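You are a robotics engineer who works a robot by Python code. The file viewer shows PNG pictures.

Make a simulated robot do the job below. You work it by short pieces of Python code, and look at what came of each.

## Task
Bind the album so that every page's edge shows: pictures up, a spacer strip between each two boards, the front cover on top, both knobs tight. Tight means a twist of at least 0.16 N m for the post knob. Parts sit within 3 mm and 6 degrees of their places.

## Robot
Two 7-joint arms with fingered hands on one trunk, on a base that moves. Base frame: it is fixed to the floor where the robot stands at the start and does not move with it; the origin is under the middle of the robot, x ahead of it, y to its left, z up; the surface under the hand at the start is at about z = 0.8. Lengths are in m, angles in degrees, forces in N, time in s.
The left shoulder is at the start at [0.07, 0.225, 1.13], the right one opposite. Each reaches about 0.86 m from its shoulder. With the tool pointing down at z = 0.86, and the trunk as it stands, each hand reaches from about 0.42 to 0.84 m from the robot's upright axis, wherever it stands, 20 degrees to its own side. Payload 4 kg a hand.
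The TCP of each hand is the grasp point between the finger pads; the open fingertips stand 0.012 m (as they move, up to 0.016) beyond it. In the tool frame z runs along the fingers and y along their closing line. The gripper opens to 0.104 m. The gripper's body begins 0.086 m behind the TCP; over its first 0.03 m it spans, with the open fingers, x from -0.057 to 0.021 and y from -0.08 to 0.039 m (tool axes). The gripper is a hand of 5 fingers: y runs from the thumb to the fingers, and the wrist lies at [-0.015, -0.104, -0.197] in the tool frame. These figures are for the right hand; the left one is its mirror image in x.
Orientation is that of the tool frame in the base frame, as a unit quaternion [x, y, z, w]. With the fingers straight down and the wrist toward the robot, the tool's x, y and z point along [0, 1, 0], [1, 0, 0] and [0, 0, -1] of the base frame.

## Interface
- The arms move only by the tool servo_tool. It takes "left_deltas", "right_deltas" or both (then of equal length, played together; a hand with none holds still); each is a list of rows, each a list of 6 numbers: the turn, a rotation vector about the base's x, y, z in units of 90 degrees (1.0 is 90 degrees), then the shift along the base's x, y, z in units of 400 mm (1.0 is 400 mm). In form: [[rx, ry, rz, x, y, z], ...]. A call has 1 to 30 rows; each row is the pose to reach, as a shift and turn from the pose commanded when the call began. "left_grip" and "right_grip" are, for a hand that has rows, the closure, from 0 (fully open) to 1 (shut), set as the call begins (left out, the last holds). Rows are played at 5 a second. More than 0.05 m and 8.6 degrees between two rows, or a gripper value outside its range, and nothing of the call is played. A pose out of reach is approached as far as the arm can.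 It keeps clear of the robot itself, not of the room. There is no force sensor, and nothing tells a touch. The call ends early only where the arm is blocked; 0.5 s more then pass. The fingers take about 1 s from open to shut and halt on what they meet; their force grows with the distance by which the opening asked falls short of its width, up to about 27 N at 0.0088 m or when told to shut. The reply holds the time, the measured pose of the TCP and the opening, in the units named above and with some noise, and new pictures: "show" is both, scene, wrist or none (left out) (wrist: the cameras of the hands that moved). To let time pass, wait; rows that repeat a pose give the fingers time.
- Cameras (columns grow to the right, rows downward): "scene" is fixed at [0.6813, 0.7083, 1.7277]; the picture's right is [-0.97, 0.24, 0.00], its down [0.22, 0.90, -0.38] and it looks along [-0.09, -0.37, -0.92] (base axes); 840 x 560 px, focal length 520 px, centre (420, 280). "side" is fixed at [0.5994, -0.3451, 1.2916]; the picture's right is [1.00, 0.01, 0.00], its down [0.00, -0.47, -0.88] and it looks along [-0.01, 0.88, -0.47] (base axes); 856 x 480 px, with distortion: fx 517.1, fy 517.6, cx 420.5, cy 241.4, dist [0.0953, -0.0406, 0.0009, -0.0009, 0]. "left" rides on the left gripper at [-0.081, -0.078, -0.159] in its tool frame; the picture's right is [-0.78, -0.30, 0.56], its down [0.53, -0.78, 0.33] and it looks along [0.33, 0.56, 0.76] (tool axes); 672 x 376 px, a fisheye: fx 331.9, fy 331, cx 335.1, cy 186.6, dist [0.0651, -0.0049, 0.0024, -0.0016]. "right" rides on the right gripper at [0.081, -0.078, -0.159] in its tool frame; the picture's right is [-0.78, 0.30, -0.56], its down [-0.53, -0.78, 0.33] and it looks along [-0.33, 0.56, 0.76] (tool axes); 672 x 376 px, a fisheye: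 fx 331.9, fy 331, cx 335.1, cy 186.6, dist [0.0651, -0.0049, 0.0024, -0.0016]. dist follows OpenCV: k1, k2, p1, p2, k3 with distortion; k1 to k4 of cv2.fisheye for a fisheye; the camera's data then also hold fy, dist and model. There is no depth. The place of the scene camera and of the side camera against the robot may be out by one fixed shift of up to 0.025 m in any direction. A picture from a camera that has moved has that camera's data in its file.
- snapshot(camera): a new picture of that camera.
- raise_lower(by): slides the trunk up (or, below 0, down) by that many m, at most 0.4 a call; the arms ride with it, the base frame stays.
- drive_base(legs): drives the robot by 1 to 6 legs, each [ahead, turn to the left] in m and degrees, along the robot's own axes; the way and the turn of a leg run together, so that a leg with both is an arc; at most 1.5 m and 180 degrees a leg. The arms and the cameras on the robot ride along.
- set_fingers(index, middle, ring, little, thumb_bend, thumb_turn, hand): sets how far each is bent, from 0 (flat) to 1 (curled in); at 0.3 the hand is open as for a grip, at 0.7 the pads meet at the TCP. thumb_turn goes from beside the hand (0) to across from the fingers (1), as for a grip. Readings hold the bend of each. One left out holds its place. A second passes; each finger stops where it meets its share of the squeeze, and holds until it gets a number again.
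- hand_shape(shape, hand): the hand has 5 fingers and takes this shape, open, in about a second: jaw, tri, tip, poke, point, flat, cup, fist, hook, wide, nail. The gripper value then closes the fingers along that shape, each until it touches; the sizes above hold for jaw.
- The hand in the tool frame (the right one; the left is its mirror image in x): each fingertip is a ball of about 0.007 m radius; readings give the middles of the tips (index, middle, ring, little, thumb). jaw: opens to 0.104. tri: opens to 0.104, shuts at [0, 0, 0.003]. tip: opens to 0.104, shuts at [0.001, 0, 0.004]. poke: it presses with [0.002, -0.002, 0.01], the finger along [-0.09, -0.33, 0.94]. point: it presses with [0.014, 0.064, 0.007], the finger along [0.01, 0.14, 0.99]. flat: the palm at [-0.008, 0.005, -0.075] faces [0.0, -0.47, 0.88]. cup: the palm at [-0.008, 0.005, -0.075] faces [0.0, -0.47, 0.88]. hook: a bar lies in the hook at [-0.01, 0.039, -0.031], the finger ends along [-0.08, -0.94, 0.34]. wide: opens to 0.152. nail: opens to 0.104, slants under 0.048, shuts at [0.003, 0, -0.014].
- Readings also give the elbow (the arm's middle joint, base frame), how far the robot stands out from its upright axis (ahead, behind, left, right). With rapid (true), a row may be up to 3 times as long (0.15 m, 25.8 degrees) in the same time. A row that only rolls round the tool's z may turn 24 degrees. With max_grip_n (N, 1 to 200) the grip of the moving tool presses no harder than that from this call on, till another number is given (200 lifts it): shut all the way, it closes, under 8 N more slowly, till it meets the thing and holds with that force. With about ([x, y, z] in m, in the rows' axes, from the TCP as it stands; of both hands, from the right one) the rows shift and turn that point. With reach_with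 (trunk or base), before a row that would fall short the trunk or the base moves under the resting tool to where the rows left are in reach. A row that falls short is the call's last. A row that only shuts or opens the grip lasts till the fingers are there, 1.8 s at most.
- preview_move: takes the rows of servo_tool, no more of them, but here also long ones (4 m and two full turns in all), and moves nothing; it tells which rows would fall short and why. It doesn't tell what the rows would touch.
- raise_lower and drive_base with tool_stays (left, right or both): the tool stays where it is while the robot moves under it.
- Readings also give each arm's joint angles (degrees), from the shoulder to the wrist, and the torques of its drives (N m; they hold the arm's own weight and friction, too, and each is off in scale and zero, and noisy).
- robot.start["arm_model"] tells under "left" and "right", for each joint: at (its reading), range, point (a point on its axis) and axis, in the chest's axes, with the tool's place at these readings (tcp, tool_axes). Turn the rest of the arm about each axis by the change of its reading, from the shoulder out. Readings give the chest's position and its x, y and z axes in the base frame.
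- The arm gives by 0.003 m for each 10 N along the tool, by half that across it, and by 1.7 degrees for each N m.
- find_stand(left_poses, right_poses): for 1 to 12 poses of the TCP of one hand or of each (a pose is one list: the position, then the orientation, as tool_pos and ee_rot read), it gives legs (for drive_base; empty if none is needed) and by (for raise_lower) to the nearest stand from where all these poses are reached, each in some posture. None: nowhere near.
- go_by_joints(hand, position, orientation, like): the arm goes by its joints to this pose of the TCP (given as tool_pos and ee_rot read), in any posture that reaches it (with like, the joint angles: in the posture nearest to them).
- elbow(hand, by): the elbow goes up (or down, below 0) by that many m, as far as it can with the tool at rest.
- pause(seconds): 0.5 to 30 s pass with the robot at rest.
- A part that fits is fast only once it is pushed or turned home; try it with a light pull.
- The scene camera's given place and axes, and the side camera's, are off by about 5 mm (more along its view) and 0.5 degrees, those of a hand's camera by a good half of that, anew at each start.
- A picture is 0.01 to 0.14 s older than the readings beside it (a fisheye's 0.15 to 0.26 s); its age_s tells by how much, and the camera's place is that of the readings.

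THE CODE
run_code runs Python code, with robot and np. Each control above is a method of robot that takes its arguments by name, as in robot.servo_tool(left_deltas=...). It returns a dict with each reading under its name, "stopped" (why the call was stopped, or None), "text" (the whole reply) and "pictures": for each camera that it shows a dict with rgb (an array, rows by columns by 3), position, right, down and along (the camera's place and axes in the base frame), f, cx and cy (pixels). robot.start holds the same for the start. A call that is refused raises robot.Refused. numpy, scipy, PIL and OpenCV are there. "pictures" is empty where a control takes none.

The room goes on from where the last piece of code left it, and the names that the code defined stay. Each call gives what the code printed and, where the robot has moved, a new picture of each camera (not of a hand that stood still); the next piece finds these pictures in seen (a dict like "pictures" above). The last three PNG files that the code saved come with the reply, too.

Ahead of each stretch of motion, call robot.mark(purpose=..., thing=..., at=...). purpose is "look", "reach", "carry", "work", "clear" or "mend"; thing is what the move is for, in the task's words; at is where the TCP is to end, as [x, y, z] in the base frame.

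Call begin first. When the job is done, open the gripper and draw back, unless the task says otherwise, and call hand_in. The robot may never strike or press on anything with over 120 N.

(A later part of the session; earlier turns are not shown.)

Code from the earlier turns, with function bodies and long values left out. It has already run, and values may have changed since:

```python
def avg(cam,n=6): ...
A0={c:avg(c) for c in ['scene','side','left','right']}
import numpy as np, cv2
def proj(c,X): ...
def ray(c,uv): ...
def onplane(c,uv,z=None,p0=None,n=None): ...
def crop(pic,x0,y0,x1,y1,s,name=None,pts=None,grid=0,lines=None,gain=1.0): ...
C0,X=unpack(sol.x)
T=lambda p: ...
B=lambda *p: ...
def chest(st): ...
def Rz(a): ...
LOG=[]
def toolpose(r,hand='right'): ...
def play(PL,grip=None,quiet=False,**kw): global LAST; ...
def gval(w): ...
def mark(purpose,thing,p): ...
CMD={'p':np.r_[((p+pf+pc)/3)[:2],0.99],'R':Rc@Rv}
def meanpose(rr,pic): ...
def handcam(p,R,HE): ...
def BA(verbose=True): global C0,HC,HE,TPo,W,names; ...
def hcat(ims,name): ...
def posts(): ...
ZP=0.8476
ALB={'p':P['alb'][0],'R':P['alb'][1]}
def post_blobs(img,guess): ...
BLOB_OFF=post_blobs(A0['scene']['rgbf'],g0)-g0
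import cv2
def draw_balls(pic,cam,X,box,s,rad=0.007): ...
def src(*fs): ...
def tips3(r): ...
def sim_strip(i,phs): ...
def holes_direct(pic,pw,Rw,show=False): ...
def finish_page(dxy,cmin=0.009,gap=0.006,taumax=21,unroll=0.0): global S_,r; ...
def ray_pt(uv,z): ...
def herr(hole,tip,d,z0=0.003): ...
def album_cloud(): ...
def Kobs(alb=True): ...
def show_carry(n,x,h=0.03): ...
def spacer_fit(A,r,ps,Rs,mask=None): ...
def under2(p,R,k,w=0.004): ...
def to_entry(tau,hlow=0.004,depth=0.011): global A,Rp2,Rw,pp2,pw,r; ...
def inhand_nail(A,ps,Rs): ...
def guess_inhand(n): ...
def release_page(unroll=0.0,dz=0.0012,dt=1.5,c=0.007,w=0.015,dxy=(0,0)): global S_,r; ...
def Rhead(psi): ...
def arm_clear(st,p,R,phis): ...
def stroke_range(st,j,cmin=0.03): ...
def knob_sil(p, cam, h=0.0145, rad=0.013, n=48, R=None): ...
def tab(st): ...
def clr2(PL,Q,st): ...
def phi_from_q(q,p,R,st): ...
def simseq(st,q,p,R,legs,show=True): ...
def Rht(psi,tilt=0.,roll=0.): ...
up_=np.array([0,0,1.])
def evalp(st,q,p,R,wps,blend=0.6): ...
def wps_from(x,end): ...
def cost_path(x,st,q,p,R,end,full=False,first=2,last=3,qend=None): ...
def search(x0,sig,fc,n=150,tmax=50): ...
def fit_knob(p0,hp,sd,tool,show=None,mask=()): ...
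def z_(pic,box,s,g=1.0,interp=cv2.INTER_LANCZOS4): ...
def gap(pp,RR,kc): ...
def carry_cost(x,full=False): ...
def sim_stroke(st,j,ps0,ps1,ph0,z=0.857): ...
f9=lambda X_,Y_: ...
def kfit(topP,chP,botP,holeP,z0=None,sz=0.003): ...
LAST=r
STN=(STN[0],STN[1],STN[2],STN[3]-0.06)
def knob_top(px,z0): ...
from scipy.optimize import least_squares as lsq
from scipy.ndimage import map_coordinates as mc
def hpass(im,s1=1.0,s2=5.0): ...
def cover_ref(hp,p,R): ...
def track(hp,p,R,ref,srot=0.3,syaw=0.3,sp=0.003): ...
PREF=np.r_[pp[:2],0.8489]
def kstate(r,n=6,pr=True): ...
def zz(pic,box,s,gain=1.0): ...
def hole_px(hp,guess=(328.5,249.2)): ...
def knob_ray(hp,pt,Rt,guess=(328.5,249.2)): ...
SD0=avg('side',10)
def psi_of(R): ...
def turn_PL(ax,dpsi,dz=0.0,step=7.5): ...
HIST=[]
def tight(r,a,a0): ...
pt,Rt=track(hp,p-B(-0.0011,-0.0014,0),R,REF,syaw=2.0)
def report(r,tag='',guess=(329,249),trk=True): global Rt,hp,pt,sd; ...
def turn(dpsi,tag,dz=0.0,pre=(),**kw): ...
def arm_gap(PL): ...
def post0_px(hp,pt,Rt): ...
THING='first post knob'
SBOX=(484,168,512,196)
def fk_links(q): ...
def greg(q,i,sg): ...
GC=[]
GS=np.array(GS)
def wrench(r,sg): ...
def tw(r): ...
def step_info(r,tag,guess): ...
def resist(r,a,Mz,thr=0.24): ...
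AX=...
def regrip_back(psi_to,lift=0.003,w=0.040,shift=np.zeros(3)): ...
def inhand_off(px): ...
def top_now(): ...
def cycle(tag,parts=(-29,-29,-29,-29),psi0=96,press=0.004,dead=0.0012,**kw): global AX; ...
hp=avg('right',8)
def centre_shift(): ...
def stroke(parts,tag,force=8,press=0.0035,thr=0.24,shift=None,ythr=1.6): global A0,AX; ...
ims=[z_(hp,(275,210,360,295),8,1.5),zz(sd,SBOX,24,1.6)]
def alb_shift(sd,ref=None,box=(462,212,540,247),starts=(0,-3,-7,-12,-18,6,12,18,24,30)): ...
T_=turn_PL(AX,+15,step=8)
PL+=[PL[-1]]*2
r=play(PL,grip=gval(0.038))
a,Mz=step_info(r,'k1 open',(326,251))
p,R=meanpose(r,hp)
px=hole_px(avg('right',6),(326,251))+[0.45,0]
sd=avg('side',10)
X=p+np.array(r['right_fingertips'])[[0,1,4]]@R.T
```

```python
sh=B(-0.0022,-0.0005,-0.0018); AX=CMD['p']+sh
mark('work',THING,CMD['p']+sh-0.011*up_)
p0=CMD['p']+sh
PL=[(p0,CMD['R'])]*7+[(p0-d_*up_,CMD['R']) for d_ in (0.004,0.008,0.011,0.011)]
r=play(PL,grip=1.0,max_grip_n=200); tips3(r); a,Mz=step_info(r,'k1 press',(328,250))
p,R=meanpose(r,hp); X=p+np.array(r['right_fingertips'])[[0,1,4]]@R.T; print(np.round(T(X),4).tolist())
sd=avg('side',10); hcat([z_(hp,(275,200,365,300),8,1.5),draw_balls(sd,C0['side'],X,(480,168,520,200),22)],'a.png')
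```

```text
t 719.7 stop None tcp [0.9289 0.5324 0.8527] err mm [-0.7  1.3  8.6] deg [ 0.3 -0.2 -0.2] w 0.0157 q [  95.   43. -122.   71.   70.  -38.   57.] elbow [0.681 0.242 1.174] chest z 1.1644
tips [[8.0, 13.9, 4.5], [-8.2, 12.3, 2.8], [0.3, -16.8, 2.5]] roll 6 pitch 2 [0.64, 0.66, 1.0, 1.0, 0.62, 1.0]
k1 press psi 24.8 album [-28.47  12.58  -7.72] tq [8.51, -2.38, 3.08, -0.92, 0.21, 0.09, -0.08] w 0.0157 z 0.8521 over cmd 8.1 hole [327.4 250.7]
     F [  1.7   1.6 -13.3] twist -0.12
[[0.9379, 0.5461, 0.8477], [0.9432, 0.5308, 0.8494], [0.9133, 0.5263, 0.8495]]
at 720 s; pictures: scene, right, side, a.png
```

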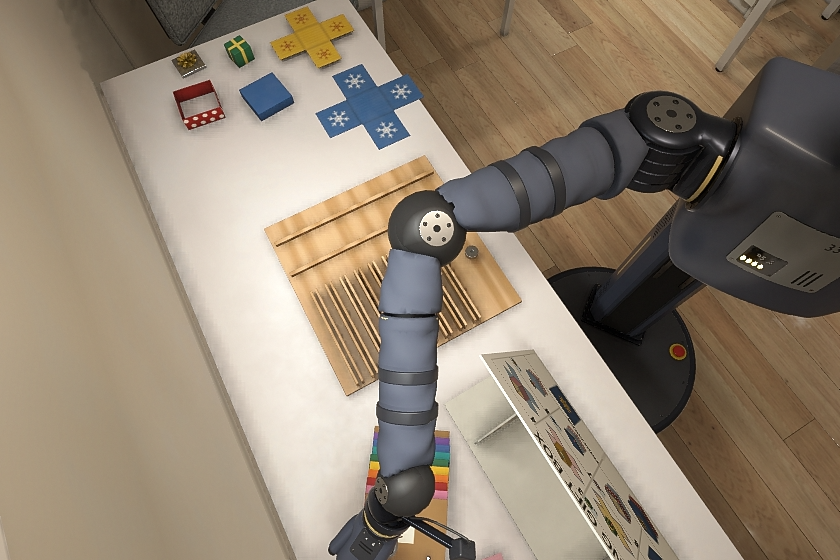

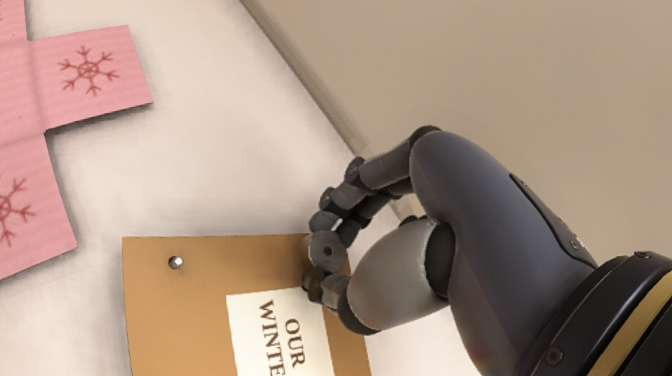

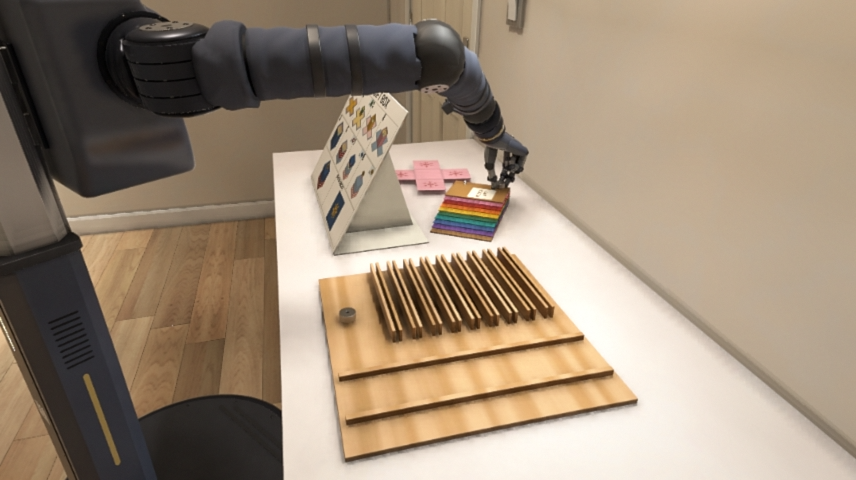

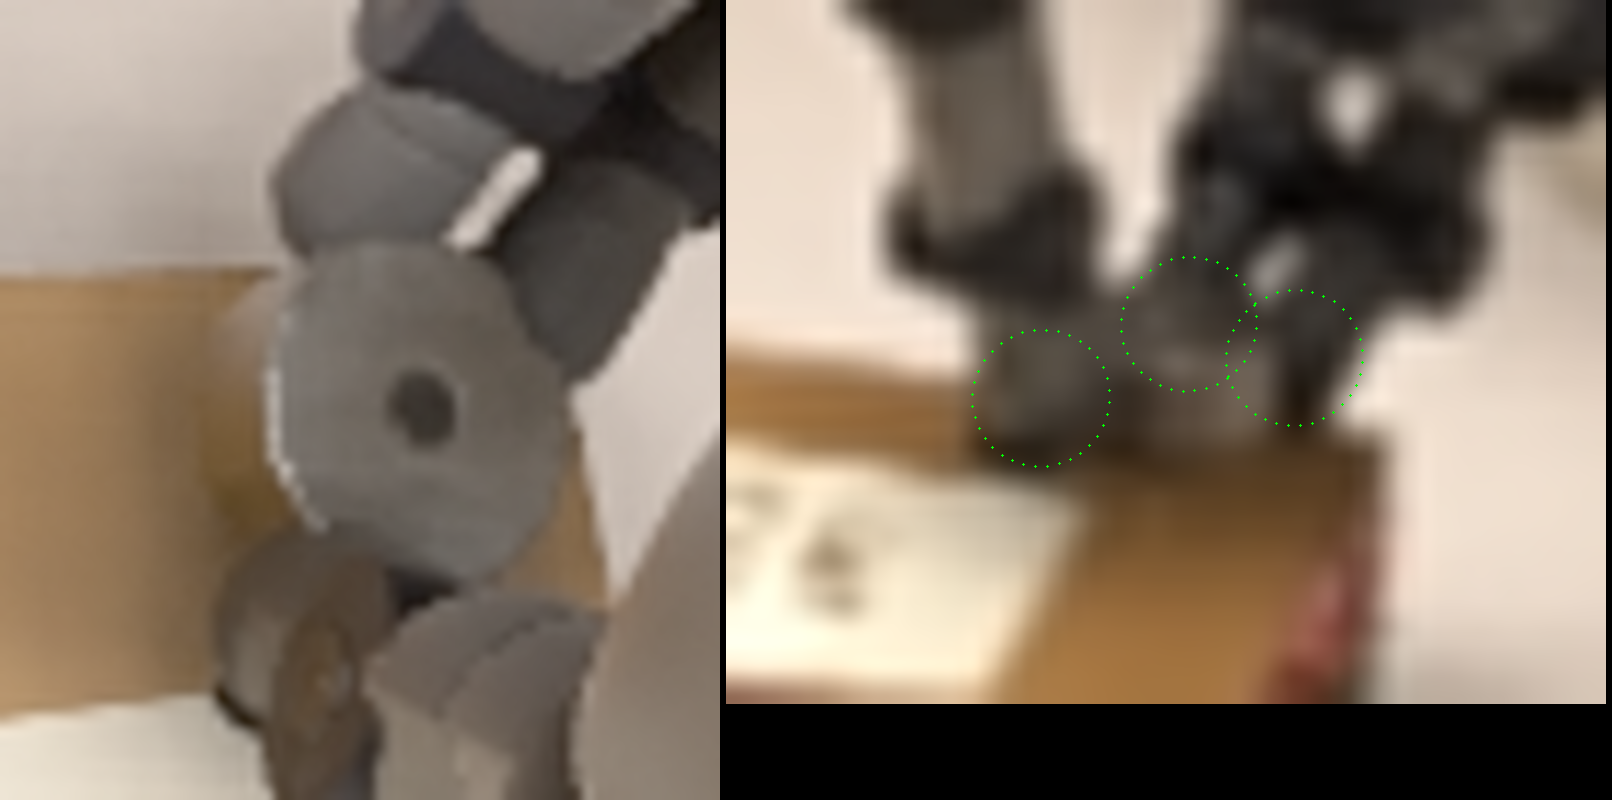

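```python
def tighten(tag,nmax=6,step=6,dz0=-0.003,ystop=1.5,tmax=0.5):
    a0=HIST[-1][2][0]; out=[]
    for i in range(nmax):
        PL=turn_PL(AX,-step,dz=dz0 if i==0 else 0.0,step=8); r=play(PL+PL[-1:],quiet=True); a,Mz=step_info(r,tag,HIST[-1][4]); tips3(r); out.append((a[0],Mz))
        if a[0]-a0<-ystop or Mz>tmax: break
        a0=a[0]
    return r,out
mark('work',THING,CMD['p']-0.003*up_)
r,out=tighten('k1 tight',nmax=5)
p,R=meanpose(r,hp); X=p+np.array(r['right_fingertips'])[[0,1,4]]@R.T; print(np.round(T(X),4).tolist())
sd=avg('side',10); hcat([z_(hp,(275,200,365,300),8,1.5),draw_balls(sd,C0['side'],X,(480,168,520,200),22)],'a.png')
```

```text
k1 tight psi 19.1 album [-28.53  12.08  -8.71] tq [6.73, -2.52, 1.59, -0.67, 0.39, -0.11, -0.07] w 0.0157 z 0.8508 over cmd 9.7 hole [328.5 251.4]
     F [  2.    1.4 -17. ] twist -0.03
tips [[8.0, 13.9, 4.5], [-8.2, 12.3, 2.8], [-1.5, -17.4, 2.4]] roll 6 pitch 2 [0.65, 0.66, 1.0, 1.0, 0.62, 1.0]
k1 tight psi 13.3 album [-28.71  12.58  -9.12] tq [7.22, -2.8, 1.84, -0.47, 0.58, -0.02, -0.11] w 0.0152 z 0.8510 over cmd 10.0 hole [328.8 251.8]
     F [  0.7   0.6 -15.6] twist -0.10
tips [[8.7, 12.8, 3.9], [-8.2, 12.3, 2.8], [-3.7, -17.6, 1.8]] roll 2 pitch 3 [0.66, 0.66, 1.0, 1.0, 0.62, 1.0]
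k1 tight psi 7.2 album [-28.61  12.22  -8.83] tq [7.13, -1.92, 1.45, -0.86, 0.46, -0.1, -0.03] w 0.0152 z 0.8510 over cmd 9.9 hole [329.8 252.2]
     F [  1.9   0.3 -16.5] twist 0.03
tips [[7.7, 13.7, 3.1], [-7.9, 14.4, 2.8], [-5.7, -16.8, 2.5]] roll -3 pitch 1 [0.66, 0.65, 1.0, 1.0, 0.62, 1.0]
k1 tight psi 1.1 album [-28.64  12.46  -8.98] tq [7.6, -1.66, 1.72, -0.37, 0.6, -0.1, -0.03] w 0.0148 z 0.8508 over cmd 9.7 hole [330.2 252.6]
     F [  0.2  -0.3 -15.1] twist 0.05
tips [[8.4, 11.6, 2.7], [-5.8, 13.4, 3.3], [-6.4, -17.5, 0.4]] roll -7 pitch 5 [0.67, 0.65, 1.0, 1.0, 0.62, 1.0]
k1 tight psi -4.6 album [-28.71  12.41  -8.95] tq [7.5, -1.85, 2.54, -0.41, 0.85, -0.02, 0.07] w 0.0145 z 0.8505 over cmd 9.4 hole [330.8 252.3]
     F [ -0.5   0.4 -14.3] twist 0.19
tips [[8.4, 11.6, 2.7], [-7.1, 13.8, 2.8], [-7.2, -16.1, 0.5]] roll -8 pitch 4 [0.67, 0.65, 1.0, 1.0, 0.62, 1.0]
[[0.9419, 0.5414, 0.8479], [0.9428, 0.5258, 0.8477], [0.913, 0.5281, 0.8498]]
at 723 s; pictures: scene, right, side, a.png
```

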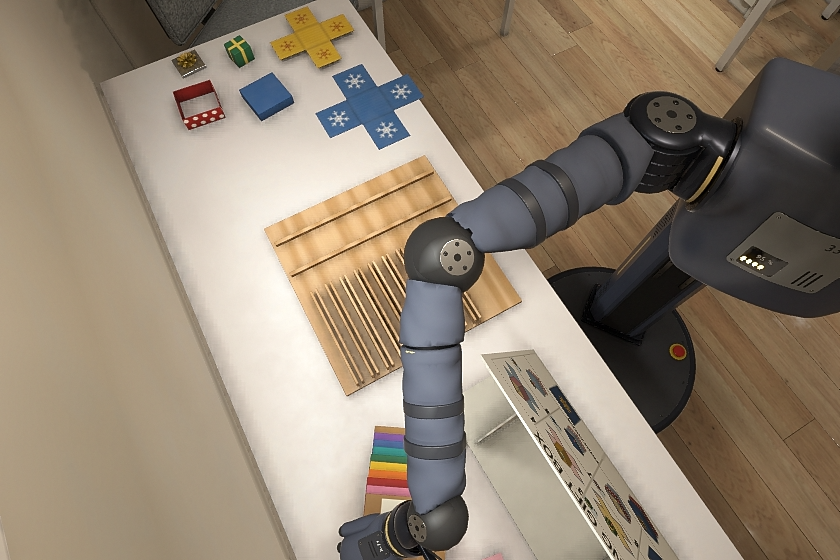

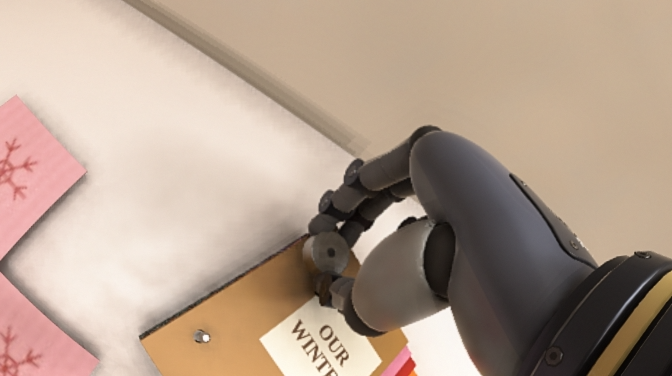

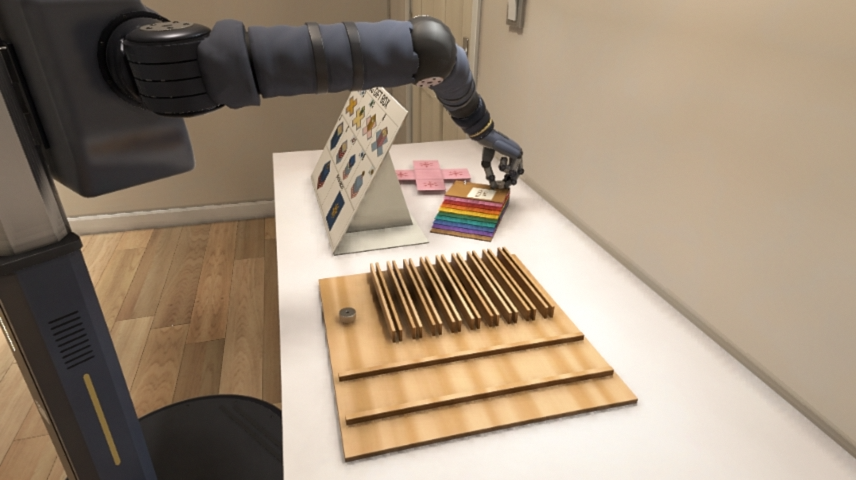

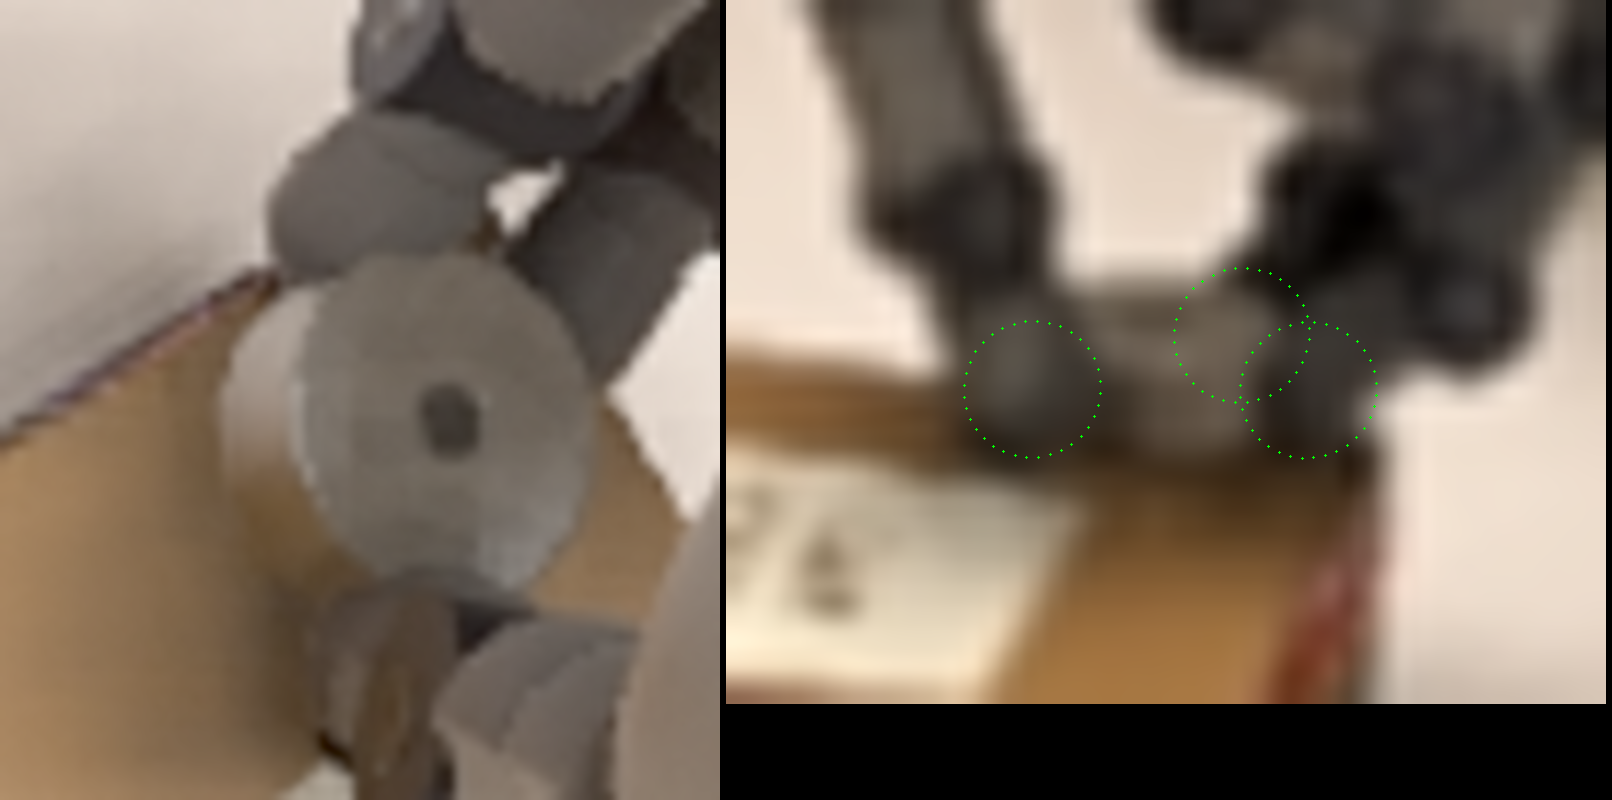

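```python
for n in range(len(LOG)-24,len(LOG)):
    r_=LOG[n][2]; q=np.array(r_['right_joint angles']); qp=np.array(LOG[n-1][2]['right_joint angles']); F,Mz,_=wrench(r_,np.tanh((q-qp)/1.0)); t_=np.array(r_['right_fingertips'])*1000
    print(r_['t'],'psi %4.0f'%psi_of(LOG[n][1]),'w %.3f'%r_['right_grip_width'],'x i/m/t',t_[[0,1,4],0].round(1),'turn',r_['right_bend'][5],'F',np.round(F,1),'twist %.2f'%Mz,'psi err %.1f'%(psi_of(toolpose(r_)[1])-psi_of(LOG[n][1])),r_['right_joint torques'][4:])
```

```text
688.0 psi   66 w 0.018 x i/m/t [ 8.6 -9.6 -1. ] turn 1.0 F [-0.7  0.9 -3.2] twist 0.12 psi err 0.0 [0.33, 0.34, 0.0]
689.2 psi   37 w 0.018 x i/m/t [ 8.6 -9.6 -1. ] turn 1.0 F [-0.2  1.2 -2. ] twist -0.06 psi err 0.0 [0.16, 0.46, -0.04]
690.5 psi    9 w 0.016 x i/m/t [ 8.6 -9.6  0.3] turn 1.0 F [ 0.3 -0.2 -3. ] twist -0.01 psi err 0.0 [-0.17, 0.02, -0.08]
691.8 psi  -20 w 0.016 x i/m/t [ 8.6 -9.6  0.3] turn 1.0 F [ 1.4 -0.5 -3.6] twist 0.03 psi err 0.2 [-0.35, -0.12, -0.08]
696.5 psi   94 w 0.039 x i/m/t [ 8.4 -7.9 -0.5] turn 1.0 F [ 0.1  0.1 -0.2] twist 0.06 psi err -0.1 [0.66, 0.25, -0.01]
698.7 psi   71 w 0.018 x i/m/t [ 9.1 -9.6 -2.3] turn 1.0 F [ 0.7 -0.  -1.6] twist 0.17 psi err -0.1 [0.17, 0.56, -0.02]
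699.7 psi   48 w 0.018 x i/m/t [ 9.1 -9.6 -1.5] turn 1.0 F [ 0.2  0.3 -1.7] twist 0.11 psi err -0.1 [0.04, 0.43, 0.0]
700.8 psi   26 w 0.018 x i/m/t [ 9.1 -9.6 -0.1] turn 1.0 F [-0.7 -0.2 -2.4] twist 0.04 psi err 0.2 [0.01, 0.15, -0.01]
702.1 psi    3 w 0.017 x i/m/t [ 8.6 -9.6 -0.1] turn 1.0 F [-0.   0.1 -2.2] twist 0.08 psi err 0.0 [-0.39, 0.08, 0.03]
703.1 psi  -20 w 0.018 x i/m/t [ 7.9 -9.5  0.3] turn 1.0 F [ 0.3  0.5 -2. ] twist 0.16 psi err 0.1 [-0.37, -0.06, 0.04]
707.6 psi   94 w 0.041 x i/m/t [ 7.9 -7.9  0.4] turn 1.0 F [-0.   0.6 -0.4] twist 0.06 psi err 0.2 [0.65, 0.23, 0.0]
709.7 psi   71 w 0.017 x i/m/t [ 9.6 -9.2 -3.5] turn 1.0 F [ 1.1 -0.3 -3.7] twist 0.20 psi err -0.1 [0.03, 0.48, -0.02]
710.8 psi   48 w 0.016 x i/m/t [ 9.6 -9.2 -2. ] turn 1.0 F [ 0.7 -0.3 -4.1] twist 0.23 psi err 0.2 [-0.08, 0.34, 0.04]
711.8 psi   26 w 0.017 x i/m/t [ 9.6 -9.2  0.1] turn 1.0 F [ 1.1 -0.4 -3.7] twist 0.09 psi err 0.3 [-0.16, 0.12, 0.04]
712.7 psi    3 w 0.017 x i/m/t [ 9.6 -9.2  0.1] turn 1.0 F [ 0.1 -0.2 -3.4] twist 0.09 psi err 0.1 [-0.07, -0.05, 0.0]
713.7 psi  -20 w 0.017 x i/m/t [ 9.6 -9.2 -1. ] turn 1.0 F [ 0.4 -0.6 -4.4] twist 0.14 psi err 0.5 [-0.12, -0.23, -0.01]
715.4 psi   10 w 0.016 x i/m/t [ 8.5 -9.4  7.8] turn 0.98 F [-0.6 -0.4  1.2] twist 0.00 psi err -0.1 [-0.58, 0.09, -0.07]
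717.4 psi   25 w 0.038 x i/m/t [ 7.9 -7.2  0.1] turn 1.0 F [ 0.1 -0.1 -0.5] twist 0.03 psi err -0.1 [-0.37, 0.32, -0.01]
719.7 psi   25 w 0.016 x i/m/t [ 8.  -8.2  0.3] turn 1.0 F [  1.7   1.6 -13.3] twist -0.12 psi err -0.2 [0.21, 0.09, -0.08]
720.5 psi   19 w 0.016 x i/m/t [ 8.  -8.2 -1.5] turn 1.0 F [  2.    1.4 -17. ] twist -0.03 psi err 0.0 [0.39, -0.11, -0.07]
721.3 psi   13 w 0.015 x i/m/t [ 8.7 -8.2 -3.7] turn 1.0 F [  0.7   0.6 -15.6] twist -0.10 psi err 0.4 [0.58, -0.02, -0.11]
721.9 psi    7 w 0.015 x i/m/t [ 7.7 -7.9 -5.7] turn 1.0 F [  1.9   0.3 -16.5] twist 0.03 psi err 0.2 [0.46, -0.1, -0.03]
722.8 psi    1 w 0.015 x i/m/t [ 8.4 -5.8 -6.4] turn 1.0 F [  0.2  -0.3 -15.1] twist 0.05 psi err 0.1 [0.6, -0.1, -0.03]
723.4 psi   -5 w 0.015 x i/m/t [ 8.4 -7.1 -7.2] turn 1.0 F [ -0.5   0.4 -14.3] twist 0.19 psi err 0.5 [0.85, -0.02, 0.07]
at 723 s; pictures: none, as the robot has not moved
```

```python
print(arm_gap(turn_PL(AX,-24)))
mark('work',THING,CMD['p']-0.002*up_)
r,out=tighten('k1 tight',nmax=3,dz0=-0.002,ystop=1.0,tmax=0.42)
p,R=meanpose(r,hp); X=p+np.array(r['right_fingertips'])[[0,1,4]]@R.T; print(np.round(T(X),4).tolist())
sd=avg('side',10); hcat([z_(hp,(275,200,365,300),8,1.5),draw_balls(sd,C0['side'],X,(480,168,520,200),22)],'a.png')
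```

```text
[(23, 24, [92, 28, -121, 58, 69, -71, 105], np.float64(0.0)), (23, 24, [92, 28, -121, 58, 69, -71, 105], np.float64(0.0))]
k1 tight psi -10.3 album [-28.82  12.11  -8.98] tq [6.1, -1.26, 1.15, 0.08, 1.18, -0.27, -0.06] w 0.0143 z 0.8506 over cmd 11.5 hole [328.7 252.9]
     F [ -1.5  -1.3 -16.8] twist 0.12
tips [[8.4, 11.6, 2.7], [-6.5, 13.9, 1.5], [-9.5, -15.8, 1.1]] roll -9 pitch 2 [0.67, 0.65, 1.0, 1.0, 0.62, 1.0]
k1 tight psi -16.6 album [-28.88  11.75  -9.38] tq [5.82, 0.09, 0.05, 0.64, 1.59, -0.61, -0.09] w 0.0137 z 0.8496 over cmd 10.5 hole [333.4 255.3]
     F [ -3.4  -3.6 -17.4] twist 0.12
tips [[9.5, 9.1, 2.4], [-6.8, 14.8, 3.6], [-12.7, -14.4, 0.2]] roll -19 pitch 6 [0.7, 0.65, 1.0, 1.0, 0.62, 1.0]
k1 tight psi -22.2 album [-32.1    9.63 -11.64] tq [5.86, -0.15, 0.52, -0.08, 1.67, -0.58, 0.0] w 0.0137 z 0.8492 over cmd 10.1 hole [335.5 256.5]
     F [ -2.5  -2.9 -17.3] twist 0.29
tips [[6.5, 7.4, 1.5], [-8.7, 14.8, 3.9], [-15.2, -16.3, 0.3]] roll -26 pitch 5 [0.7, 0.65, 1.0, 1.0, 0.62, 1.0]
[[0.9403, 0.5387, 0.8479], [0.9415, 0.5218, 0.8453], [0.9102, 0.5275, 0.8485]]
at 726 s; pictures: scene, right, side, a.png
```

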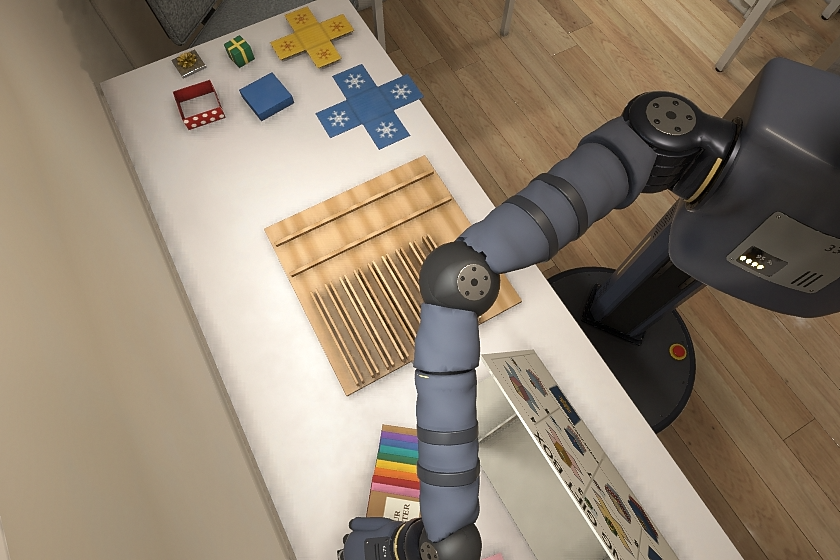

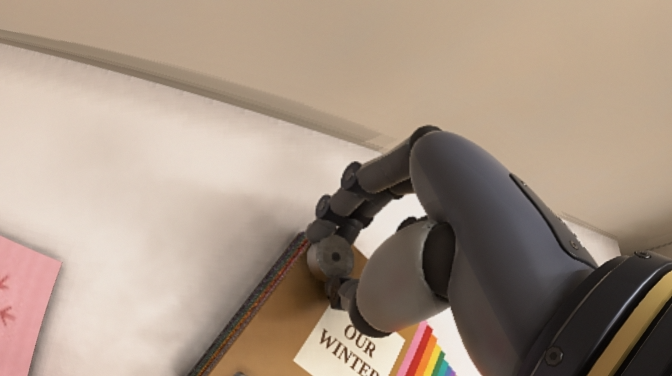

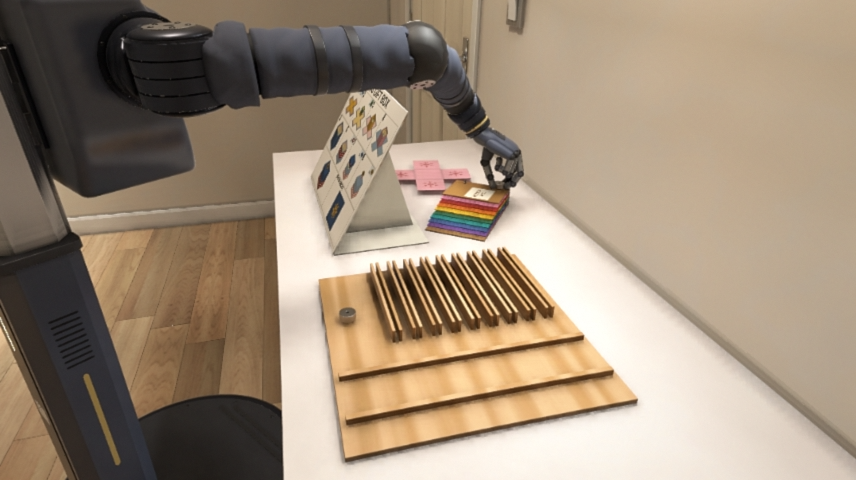

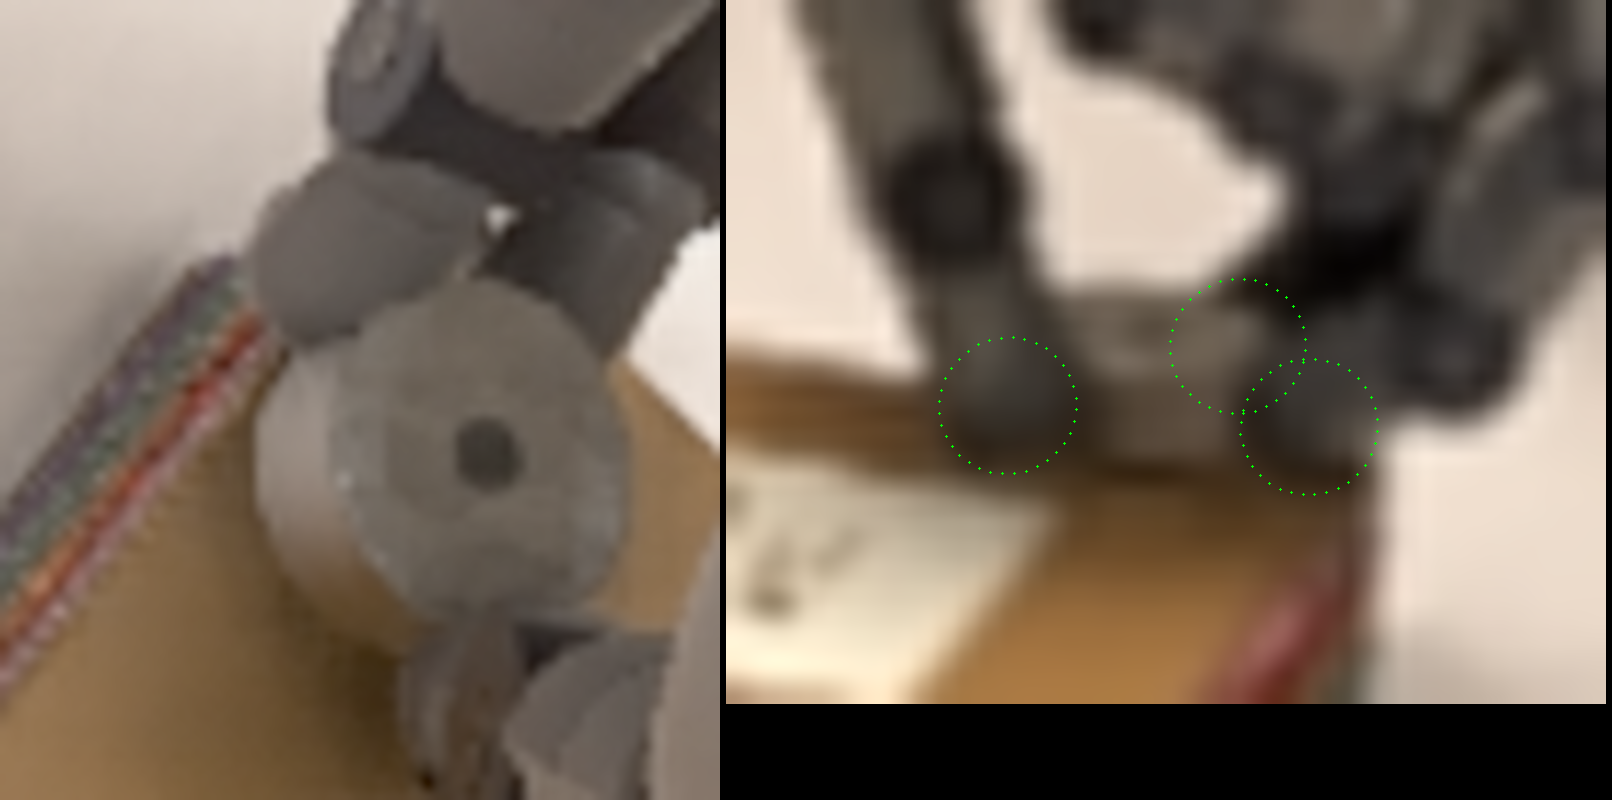

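```python
mark('work',THING,CMD['p'])
def rd(r,sg): F,Mz,_=wrench(r,sg); print(r['t'],'F',np.round(F,1),'twist %.2f'%Mz,r['right_joint torques'],'thumb x',r['right_fingertips'][4][0]); return Mz
sg=np.tanh((np.array(LAST['right_joint angles'])-np.array(LOG[-2][2]['right_joint angles']))/1.0)
rd(LAST,sg); r=robot.pause(seconds=0.5); rd(r,sg)
PL=turn_PL(AX,+24,step=8); r=play(PL+PL[-1:],quiet=True); a,Mz=step_info(r,'k1 unwind',(330,252)); tips3(r); rd(r,sg)
```

```text
725.8 F [ -2.5  -2.9 -17.3] twist 0.29 [5.86, -0.15, 0.52, -0.08, 1.67, -0.58, 0.0] thumb x -0.0152
726.3 F [ -3.1  -3.1 -16.9] twist 0.26 [6.23, 0.49, 0.57, 0.29, 1.72, -0.52, 0.04] thumb x -0.0152
k1 unwind psi 0.8 album [-32.02   9.66 -11.33] tq [7.32, -1.23, 1.1, -0.55, 0.24, 0.31, -0.15] w 0.0147 z 0.8505 over cmd 11.5 hole [332.6 253.4]
     F [  3.1   0.8 -18. ] twist -0.23
tips [[6.8, 12.0, 3.4], [-11.6, 12.8, 2.6], [-7.0, -17.0, 0.5]] roll -2 pitch 5 [0.67, 0.66, 1.0, 1.0, 0.62, 1.0]
727.3 F [  3.2   0.8 -18. ] twist -0.22 [7.32, -1.23, 1.1, -0.55, 0.24, 0.31, -0.15] thumb x -0.007
at 727 s; pictures: scene, right, side
```

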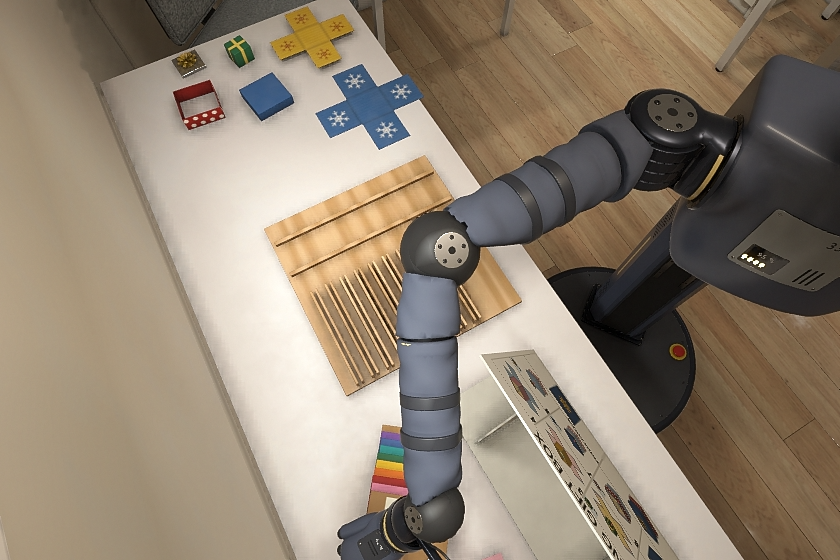

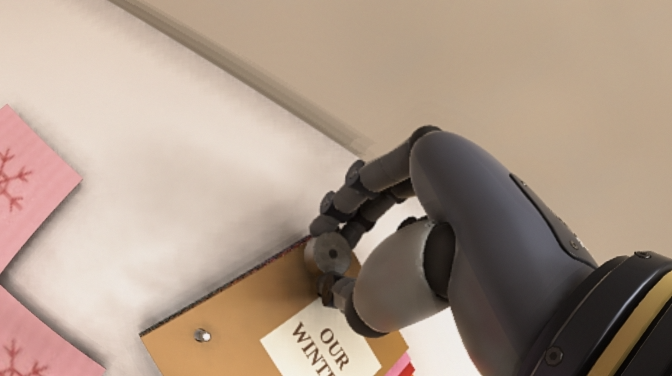

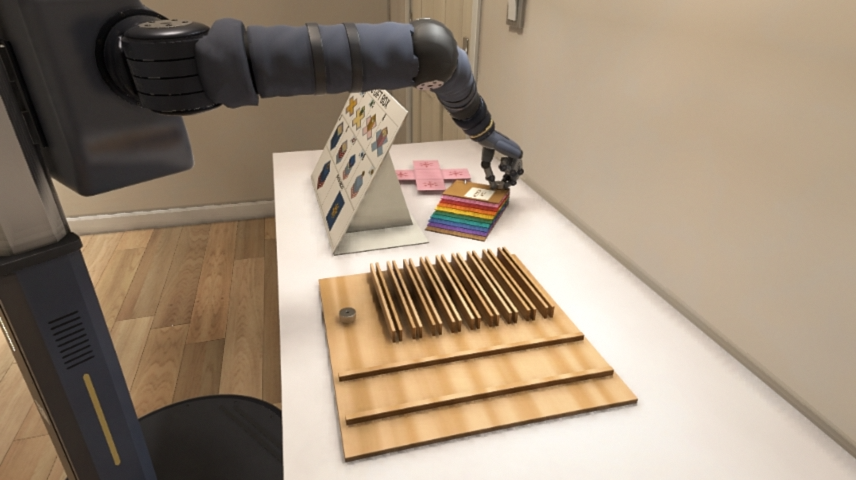

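```python
hs=[h for h in HIST if h[0] in('k1 press','k1 tight','k1 unwind')]; ls=LOG[-len(hs):]
for h,(pc,Rc,r_) in zip(hs,ls):
    p_,R_=toolpose(r_); kt=knob_top(h[4]+[0.45,0],p_[2]-0.8536); t_=np.array(r_['right_fingertips'])[[0,1,4]]; d=T((t_-kt)@R_.T)
    ang_=np.degrees(np.arctan2(d[:,1],d[:,0]))%360; ang_[1]=(ang_[1]+180)%360-180; line=T(R_@(t_[:2].mean(0)-t_[2]))
    print(h[0],'psi %.1f'%h[1],'album %.1f'%h[2][0],'angles',np.round(ang_,0),'pinch line %.1f'%np.degrees(np.arctan2(line[1],line[0])),'radii',np.round(np.hypot(d[:,0],d[:,1])*1000,1),'z',np.round((p_+t_@R_.T)[:,2],4))
```

```text
k1 press psi 24.8 album -28.5 angles [ 56.  -7. 202.] pinch line 24.0 radii [16.3 14.5 16.8] z [0.8483 0.8499 0.8501]
k1 tight psi 19.1 album -28.5 angles [ 48. -12. 203.] pinch line 21.7 radii [17.1 15.5 16.5] z [0.8465 0.8481 0.8482]
k1 tight psi 13.3 album -28.7 angles [ 47. -16. 204.] pinch line 20.9 radii [16.8 15.5 16.8] z [0.847  0.848  0.8487]
k1 tight psi 7.2 album -28.6 angles [ 39. -16. 203.] pinch line 17.5 radii [17.2 16.7 16.4] z [0.8479 0.8481 0.8481]
k1 tight psi 1.1 album -28.6 angles [ 39. -15. 198.] pinch line 15.5 radii [16.1 15.2 17.1] z [0.8481 0.8474 0.85  ]
k1 tight psi -4.6 album -28.7 angles [ 33. -25. 197.] pinch line 10.7 radii [16.  16.  16.1] z [0.8473 0.8471 0.8493]
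k1 tight psi -10.3 album -28.8 angles [ 22. -32. 204.] pinch line 9.8 radii [16.2 17.3 16.5] z [0.8471 0.8482 0.8485]
k1 tight psi -16.6 album -28.9 angles [ 31. -29. 202.] pinch line 11.5 radii [17.1 17.6 15.4] z [0.8468 0.8454 0.8483]
k1 tight psi -22.2 album -32.1 angles [ 26. -36. 196.] pinch line 5.0 radii [14.8 17.9 17.5] z [0.8473 0.8447 0.8479]
k1 unwind psi 0.8 album -32.0 angles [ 41. -31. 192.] pinch line 9.7 radii [16.1 15.3 17. ] z [0.8483 0.849  0.851 ]
at 727 s; pictures: none, as the robot has not moved
```

```python
s0=robot.start['pictures']['scene']; im0=dict(s0); im0['rgbf']=s0['rgb'].astype(np.float32)
c=C0['scene']; sc=avg('scene',6)
def outline(p,R,z=0.803): return proj(c,np.r_[p[:2],z]+np.array([[-.065,-.191,0],[.065,-.191,0],[.065,.009,0],[-.065,.009,0],[-.065,-.191,0]])@R.T)
hcat([crop(im0,310,390,480,560,5,grid=20,lines=[outline(ALB['p'],ALB['R'])],pts=proj(c,np.array(posts()))),crop(sc,310,390,480,560,5,grid=20,lines=[outline(ALB['p'],ALB['R'])])],'a.png')
# common link masses with one scale per drive
free=np.array([ (r_['t']<501 or r_['right_grip_width']>0.03) for _,_,r_ in LOG]); Qs=np.array([r_['right_joint angles'] for _,_,r_ in LOG]); TQ=np.array([r_['right_joint torques'] for _,_,r_ in LOG])
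Afull=np.zeros((len(Qs),7,21))
for n,q in enumerate(Qs):
    x,pts,axs,Rs=fk_links(q)
    for i in range(7):
        a_=np.cross(up_,axs[i])
        for k_ in range(i,7): Afull[n,i,3*k_:3*k_+3]=a_@Rs[k_]
def gres(x): return np.r_[(((Afull[free]@x[:21])*x[21:28]+x[28:]-TQ[free])/GS).ravel(),(x[21:28]-1)/0.06,x[:21]*0.01]
x0=np.r_[np.linalg.lstsq(Afull[free].reshape(-1,21),TQ[free].ravel(),rcond=1e-6)[0],np.ones(7),np.zeros(7)]
so=lsq(gres,x0,loss='soft_l1'); GX=so.x; e=(Afull@GX[:21])*GX[21:28]+GX[28:]-TQ
print('scales',np.round(GX[21:28],3),'zeros',np.round(GX[28:],2),'sd',np.round(1.48*np.median(np.abs(e[free]),0),3))
Cov=np.linalg.pinv(so.jac.T@so.jac); print('scale sd',np.round(np.sqrt(np.diag(Cov))[21:28],3))
```

```text
scales [0.737 1.079 1.24  0.944 0.989 0.765 1.013] zeros [ 0.42 -0.5  -0.66 -0.17  0.12  0.06 -0.04] sd [0.321 0.556 0.182 0.303 0.062 0.052 0.03 ]
scale sd [0.05  0.072 0.077 0.055 0.052 0.056 0.06 ]
at 727 s; pictures: a.png
```

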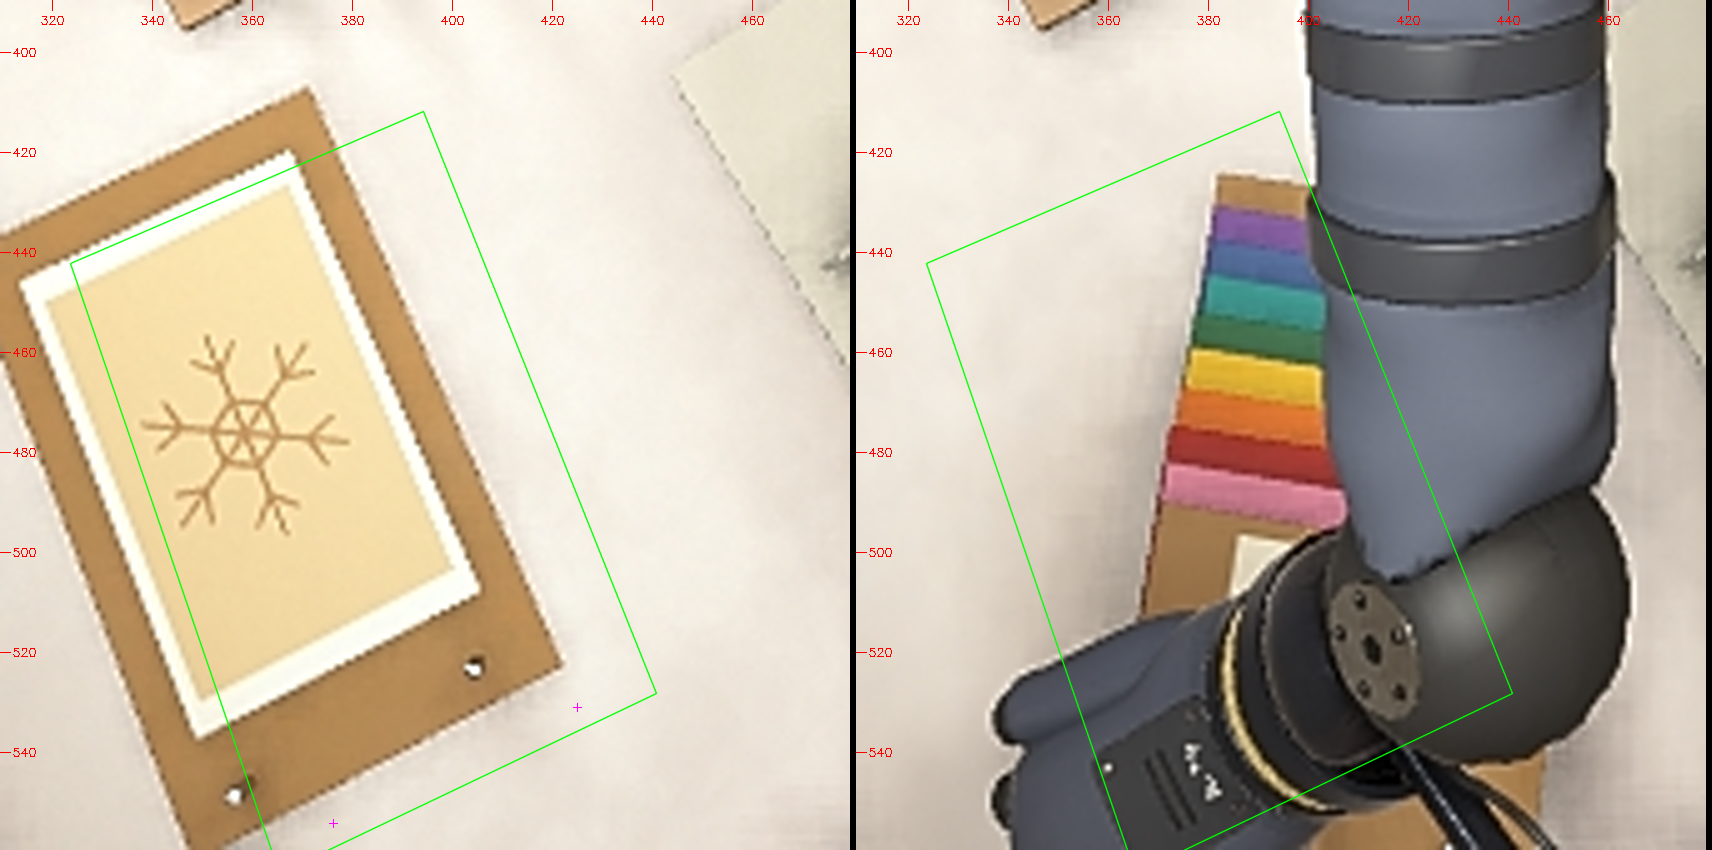

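```python
uv0=post_blobs(im0['rgbf'],np.array([[404.3,523.2],[356.5,548.7]]))-BLOB_OFF; X0=onplane(c,uv0,z=ZP); print('posts at the start',np.round(T(X0),4).tolist(),'yaw',np.degrees(np.arctan2(*T(X0[1]-X0[0])[[1,0]])))
def wrench2(r,scale=None,sp=np.array([6,6,30,.12,.12,.6])):
    q=np.array(r['right_joint angles']); s=GX[21:28] if scale is None else scale
    e=(np.array(r['right_joint torques'])-np.array([greg(q,i,np.zeros(7))@GC[i] for i in range(7)]))/s; sd_=GS/s
    x,pts,axs,Rs=fk_links(q); J=np.c_[np.cross(axs,x-0.004*up_-pts),axs]; Jn=J/sd_[:,None]
    C=np.linalg.inv(Jn.T@Jn+np.diag(1/sp**2)); w=C@Jn.T@(e/sd_); chi=((Jn@w-e/sd_)**2).sum()+((w/sp)**2).sum()
    return T(chest(STN)[1]@w[:3]),-w[5],chi,w[3:5]
idx=[n for n,(_,_,r_) in enumerate(LOG) if r_['t']>504 and r_['right_grip_width']<0.025]
for nm,s in (('unit',np.ones(7)),('fitted',None)):
    W=[wrench2(LOG[n][2],s) for n in idx]; tt_=np.array([LOG[n][2]['t'] for n in idx]); run=tt_<690; P=np.array([-w[0][2] for w in W]); Mz=np.array([w[1] for w in W]); chi=np.array([w[2] for w in W])
    print(nm,'running: twist %.3f sd %.3f'%(Mz[run].mean(),Mz[run].std()),'slope on P',np.round(np.polyfit(P[run],Mz[run],1),4),'chi %.1f'%chi[run].mean(),'| pressed chi %.1f'%chi[tt_>719].mean())
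    print('   last',[(round(t,1),round(p_,0),round(m,2)) for t,p_,m in zip(tt_[~run],P[~run],Mz[~run])])
```

```text
posts at the start [[0.8706, 0.5186, 0.8476], [0.9504, 0.5138, 0.8476]] yaw -3.387009869561699
unit running: twist 0.034 sd 0.064 slope on P [0.0104 0.0008] chi 7.5 | pressed chi 78.7
   last [(np.float64(690.5), np.float64(3.0), np.float64(-0.01)), (np.float64(691.8), np.float64(4.0), np.float64(0.02)), (np.float64(698.7), np.float64(2.0), np.float64(0.13)), (np.float64(699.7), np.float64(2.0), np.float64(0.08)), (np.float64(700.8), np.float64(2.0), np.float64(0.04)), (np.float64(702.1), np.float64(2.0), np.float64(0.08)), (np.float64(703.1), np.float64(2.0), np.float64(0.14)), (np.float64(709.7), np.float64(4.0), np.float64(0.17)), (np.float64(710.8), np.float64(4.0), np.float64(0.2)), (np.float64(711.8), np.float64(4.0), np.float64(0.1)), (np.float64(712.7), np.float64(3.0), np.float64(0.09)), (np.float64(713.7), np.float64(4.0), np.float64(0.13)), (np.float64(715.4), np.float64(-1.0), np.float64(0.0)), (np.float64(719.7), np.float64(13.0), np.float64(-0.09)), (np.float64(720.5), np.float64(17.0), np.float64(-0.02)), (np.float64(721.3), np.float64(16.0), np.float64(-0.08)), (np.float64(721.9), np.float64(17.0), np.float64(0.05)), (np.float64(722.8), np.float64(15.0), np.float64(0.07)), (np.float64(723.4), np.float64(14.0), np.float64(0.21)), (np.float64(724.2), np.float64(17.0), np.float64(0.15)), (np.float64(724.9), np.float64(18.0), np.float64(0.17)), (np.float64(725.8), np.float64(17.0), np.float64(0.33)), (np.float64(727.3), np.float64(18.0), np.float64(-0.19))]
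fitted running: twist 0.043 sd 0.057 slope on P [ 0.0143 -0.0029] chi 5.0 | pressed chi 7.2
   last [(np.float64(690.5), np.float64(3.0), np.float64(0.02)), (np.float64(691.8), np.float64(3.0), np.float64(0.04)), (np.float64(698.7), np.float64(2.0), np.float64(0.13)), (np.float64(699.7), np.float64(2.0), np.float64(0.09)), (np.float64(700.8), np.float64(2.0), np.float64(0.07)), (np.float64(702.1), np.float64(2.0), np.float64(0.09)), (np.float64(703.1), np.float64(2.0), np.float64(0.15)), (np.float64(709.7), np.float64(4.0), np.float64(0.16)), (np.float64(710.8), np.float64(4.0), np.float64(0.2)), (np.float64(711.8), np.float64(4.0), np.float64(0.14)), (np.float64(712.7), np.float64(3.0), np.float64(0.13)), (np.float64(713.7), np.float64(4.0), np.float64(0.17)), (np.float64(715.4), np.float64(-1.0), np.float64(0.0)), (np.float64(719.7), np.float64(14.0), np.float64(-0.01)), (np.float64(720.5), np.float64(18.0), np.float64(0.1)), (np.float64(721.3), np.float64(17.0), np.float64(0.04)), (np.float64(721.9), np.float64(18.0), np.float64(0.18)), (np.float64(722.8), np.float64(16.0), np.float64(0.18)), (np.float64(723.4), np.float64(16.0), np.float64(0.3)), (np.float64(724.2), np.float64(18.0), np.float64(0.27)), (np.float64(724.9), np.float64(19.0), np.float64(0.34)), (np.float64(725.8), np.float64(19.0), np.float64(0.47)), (np.float64(727.3), np.float64(20.0), np.float64(-0.11))]
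at 727 s; pictures: none, as the robot has not moved
```

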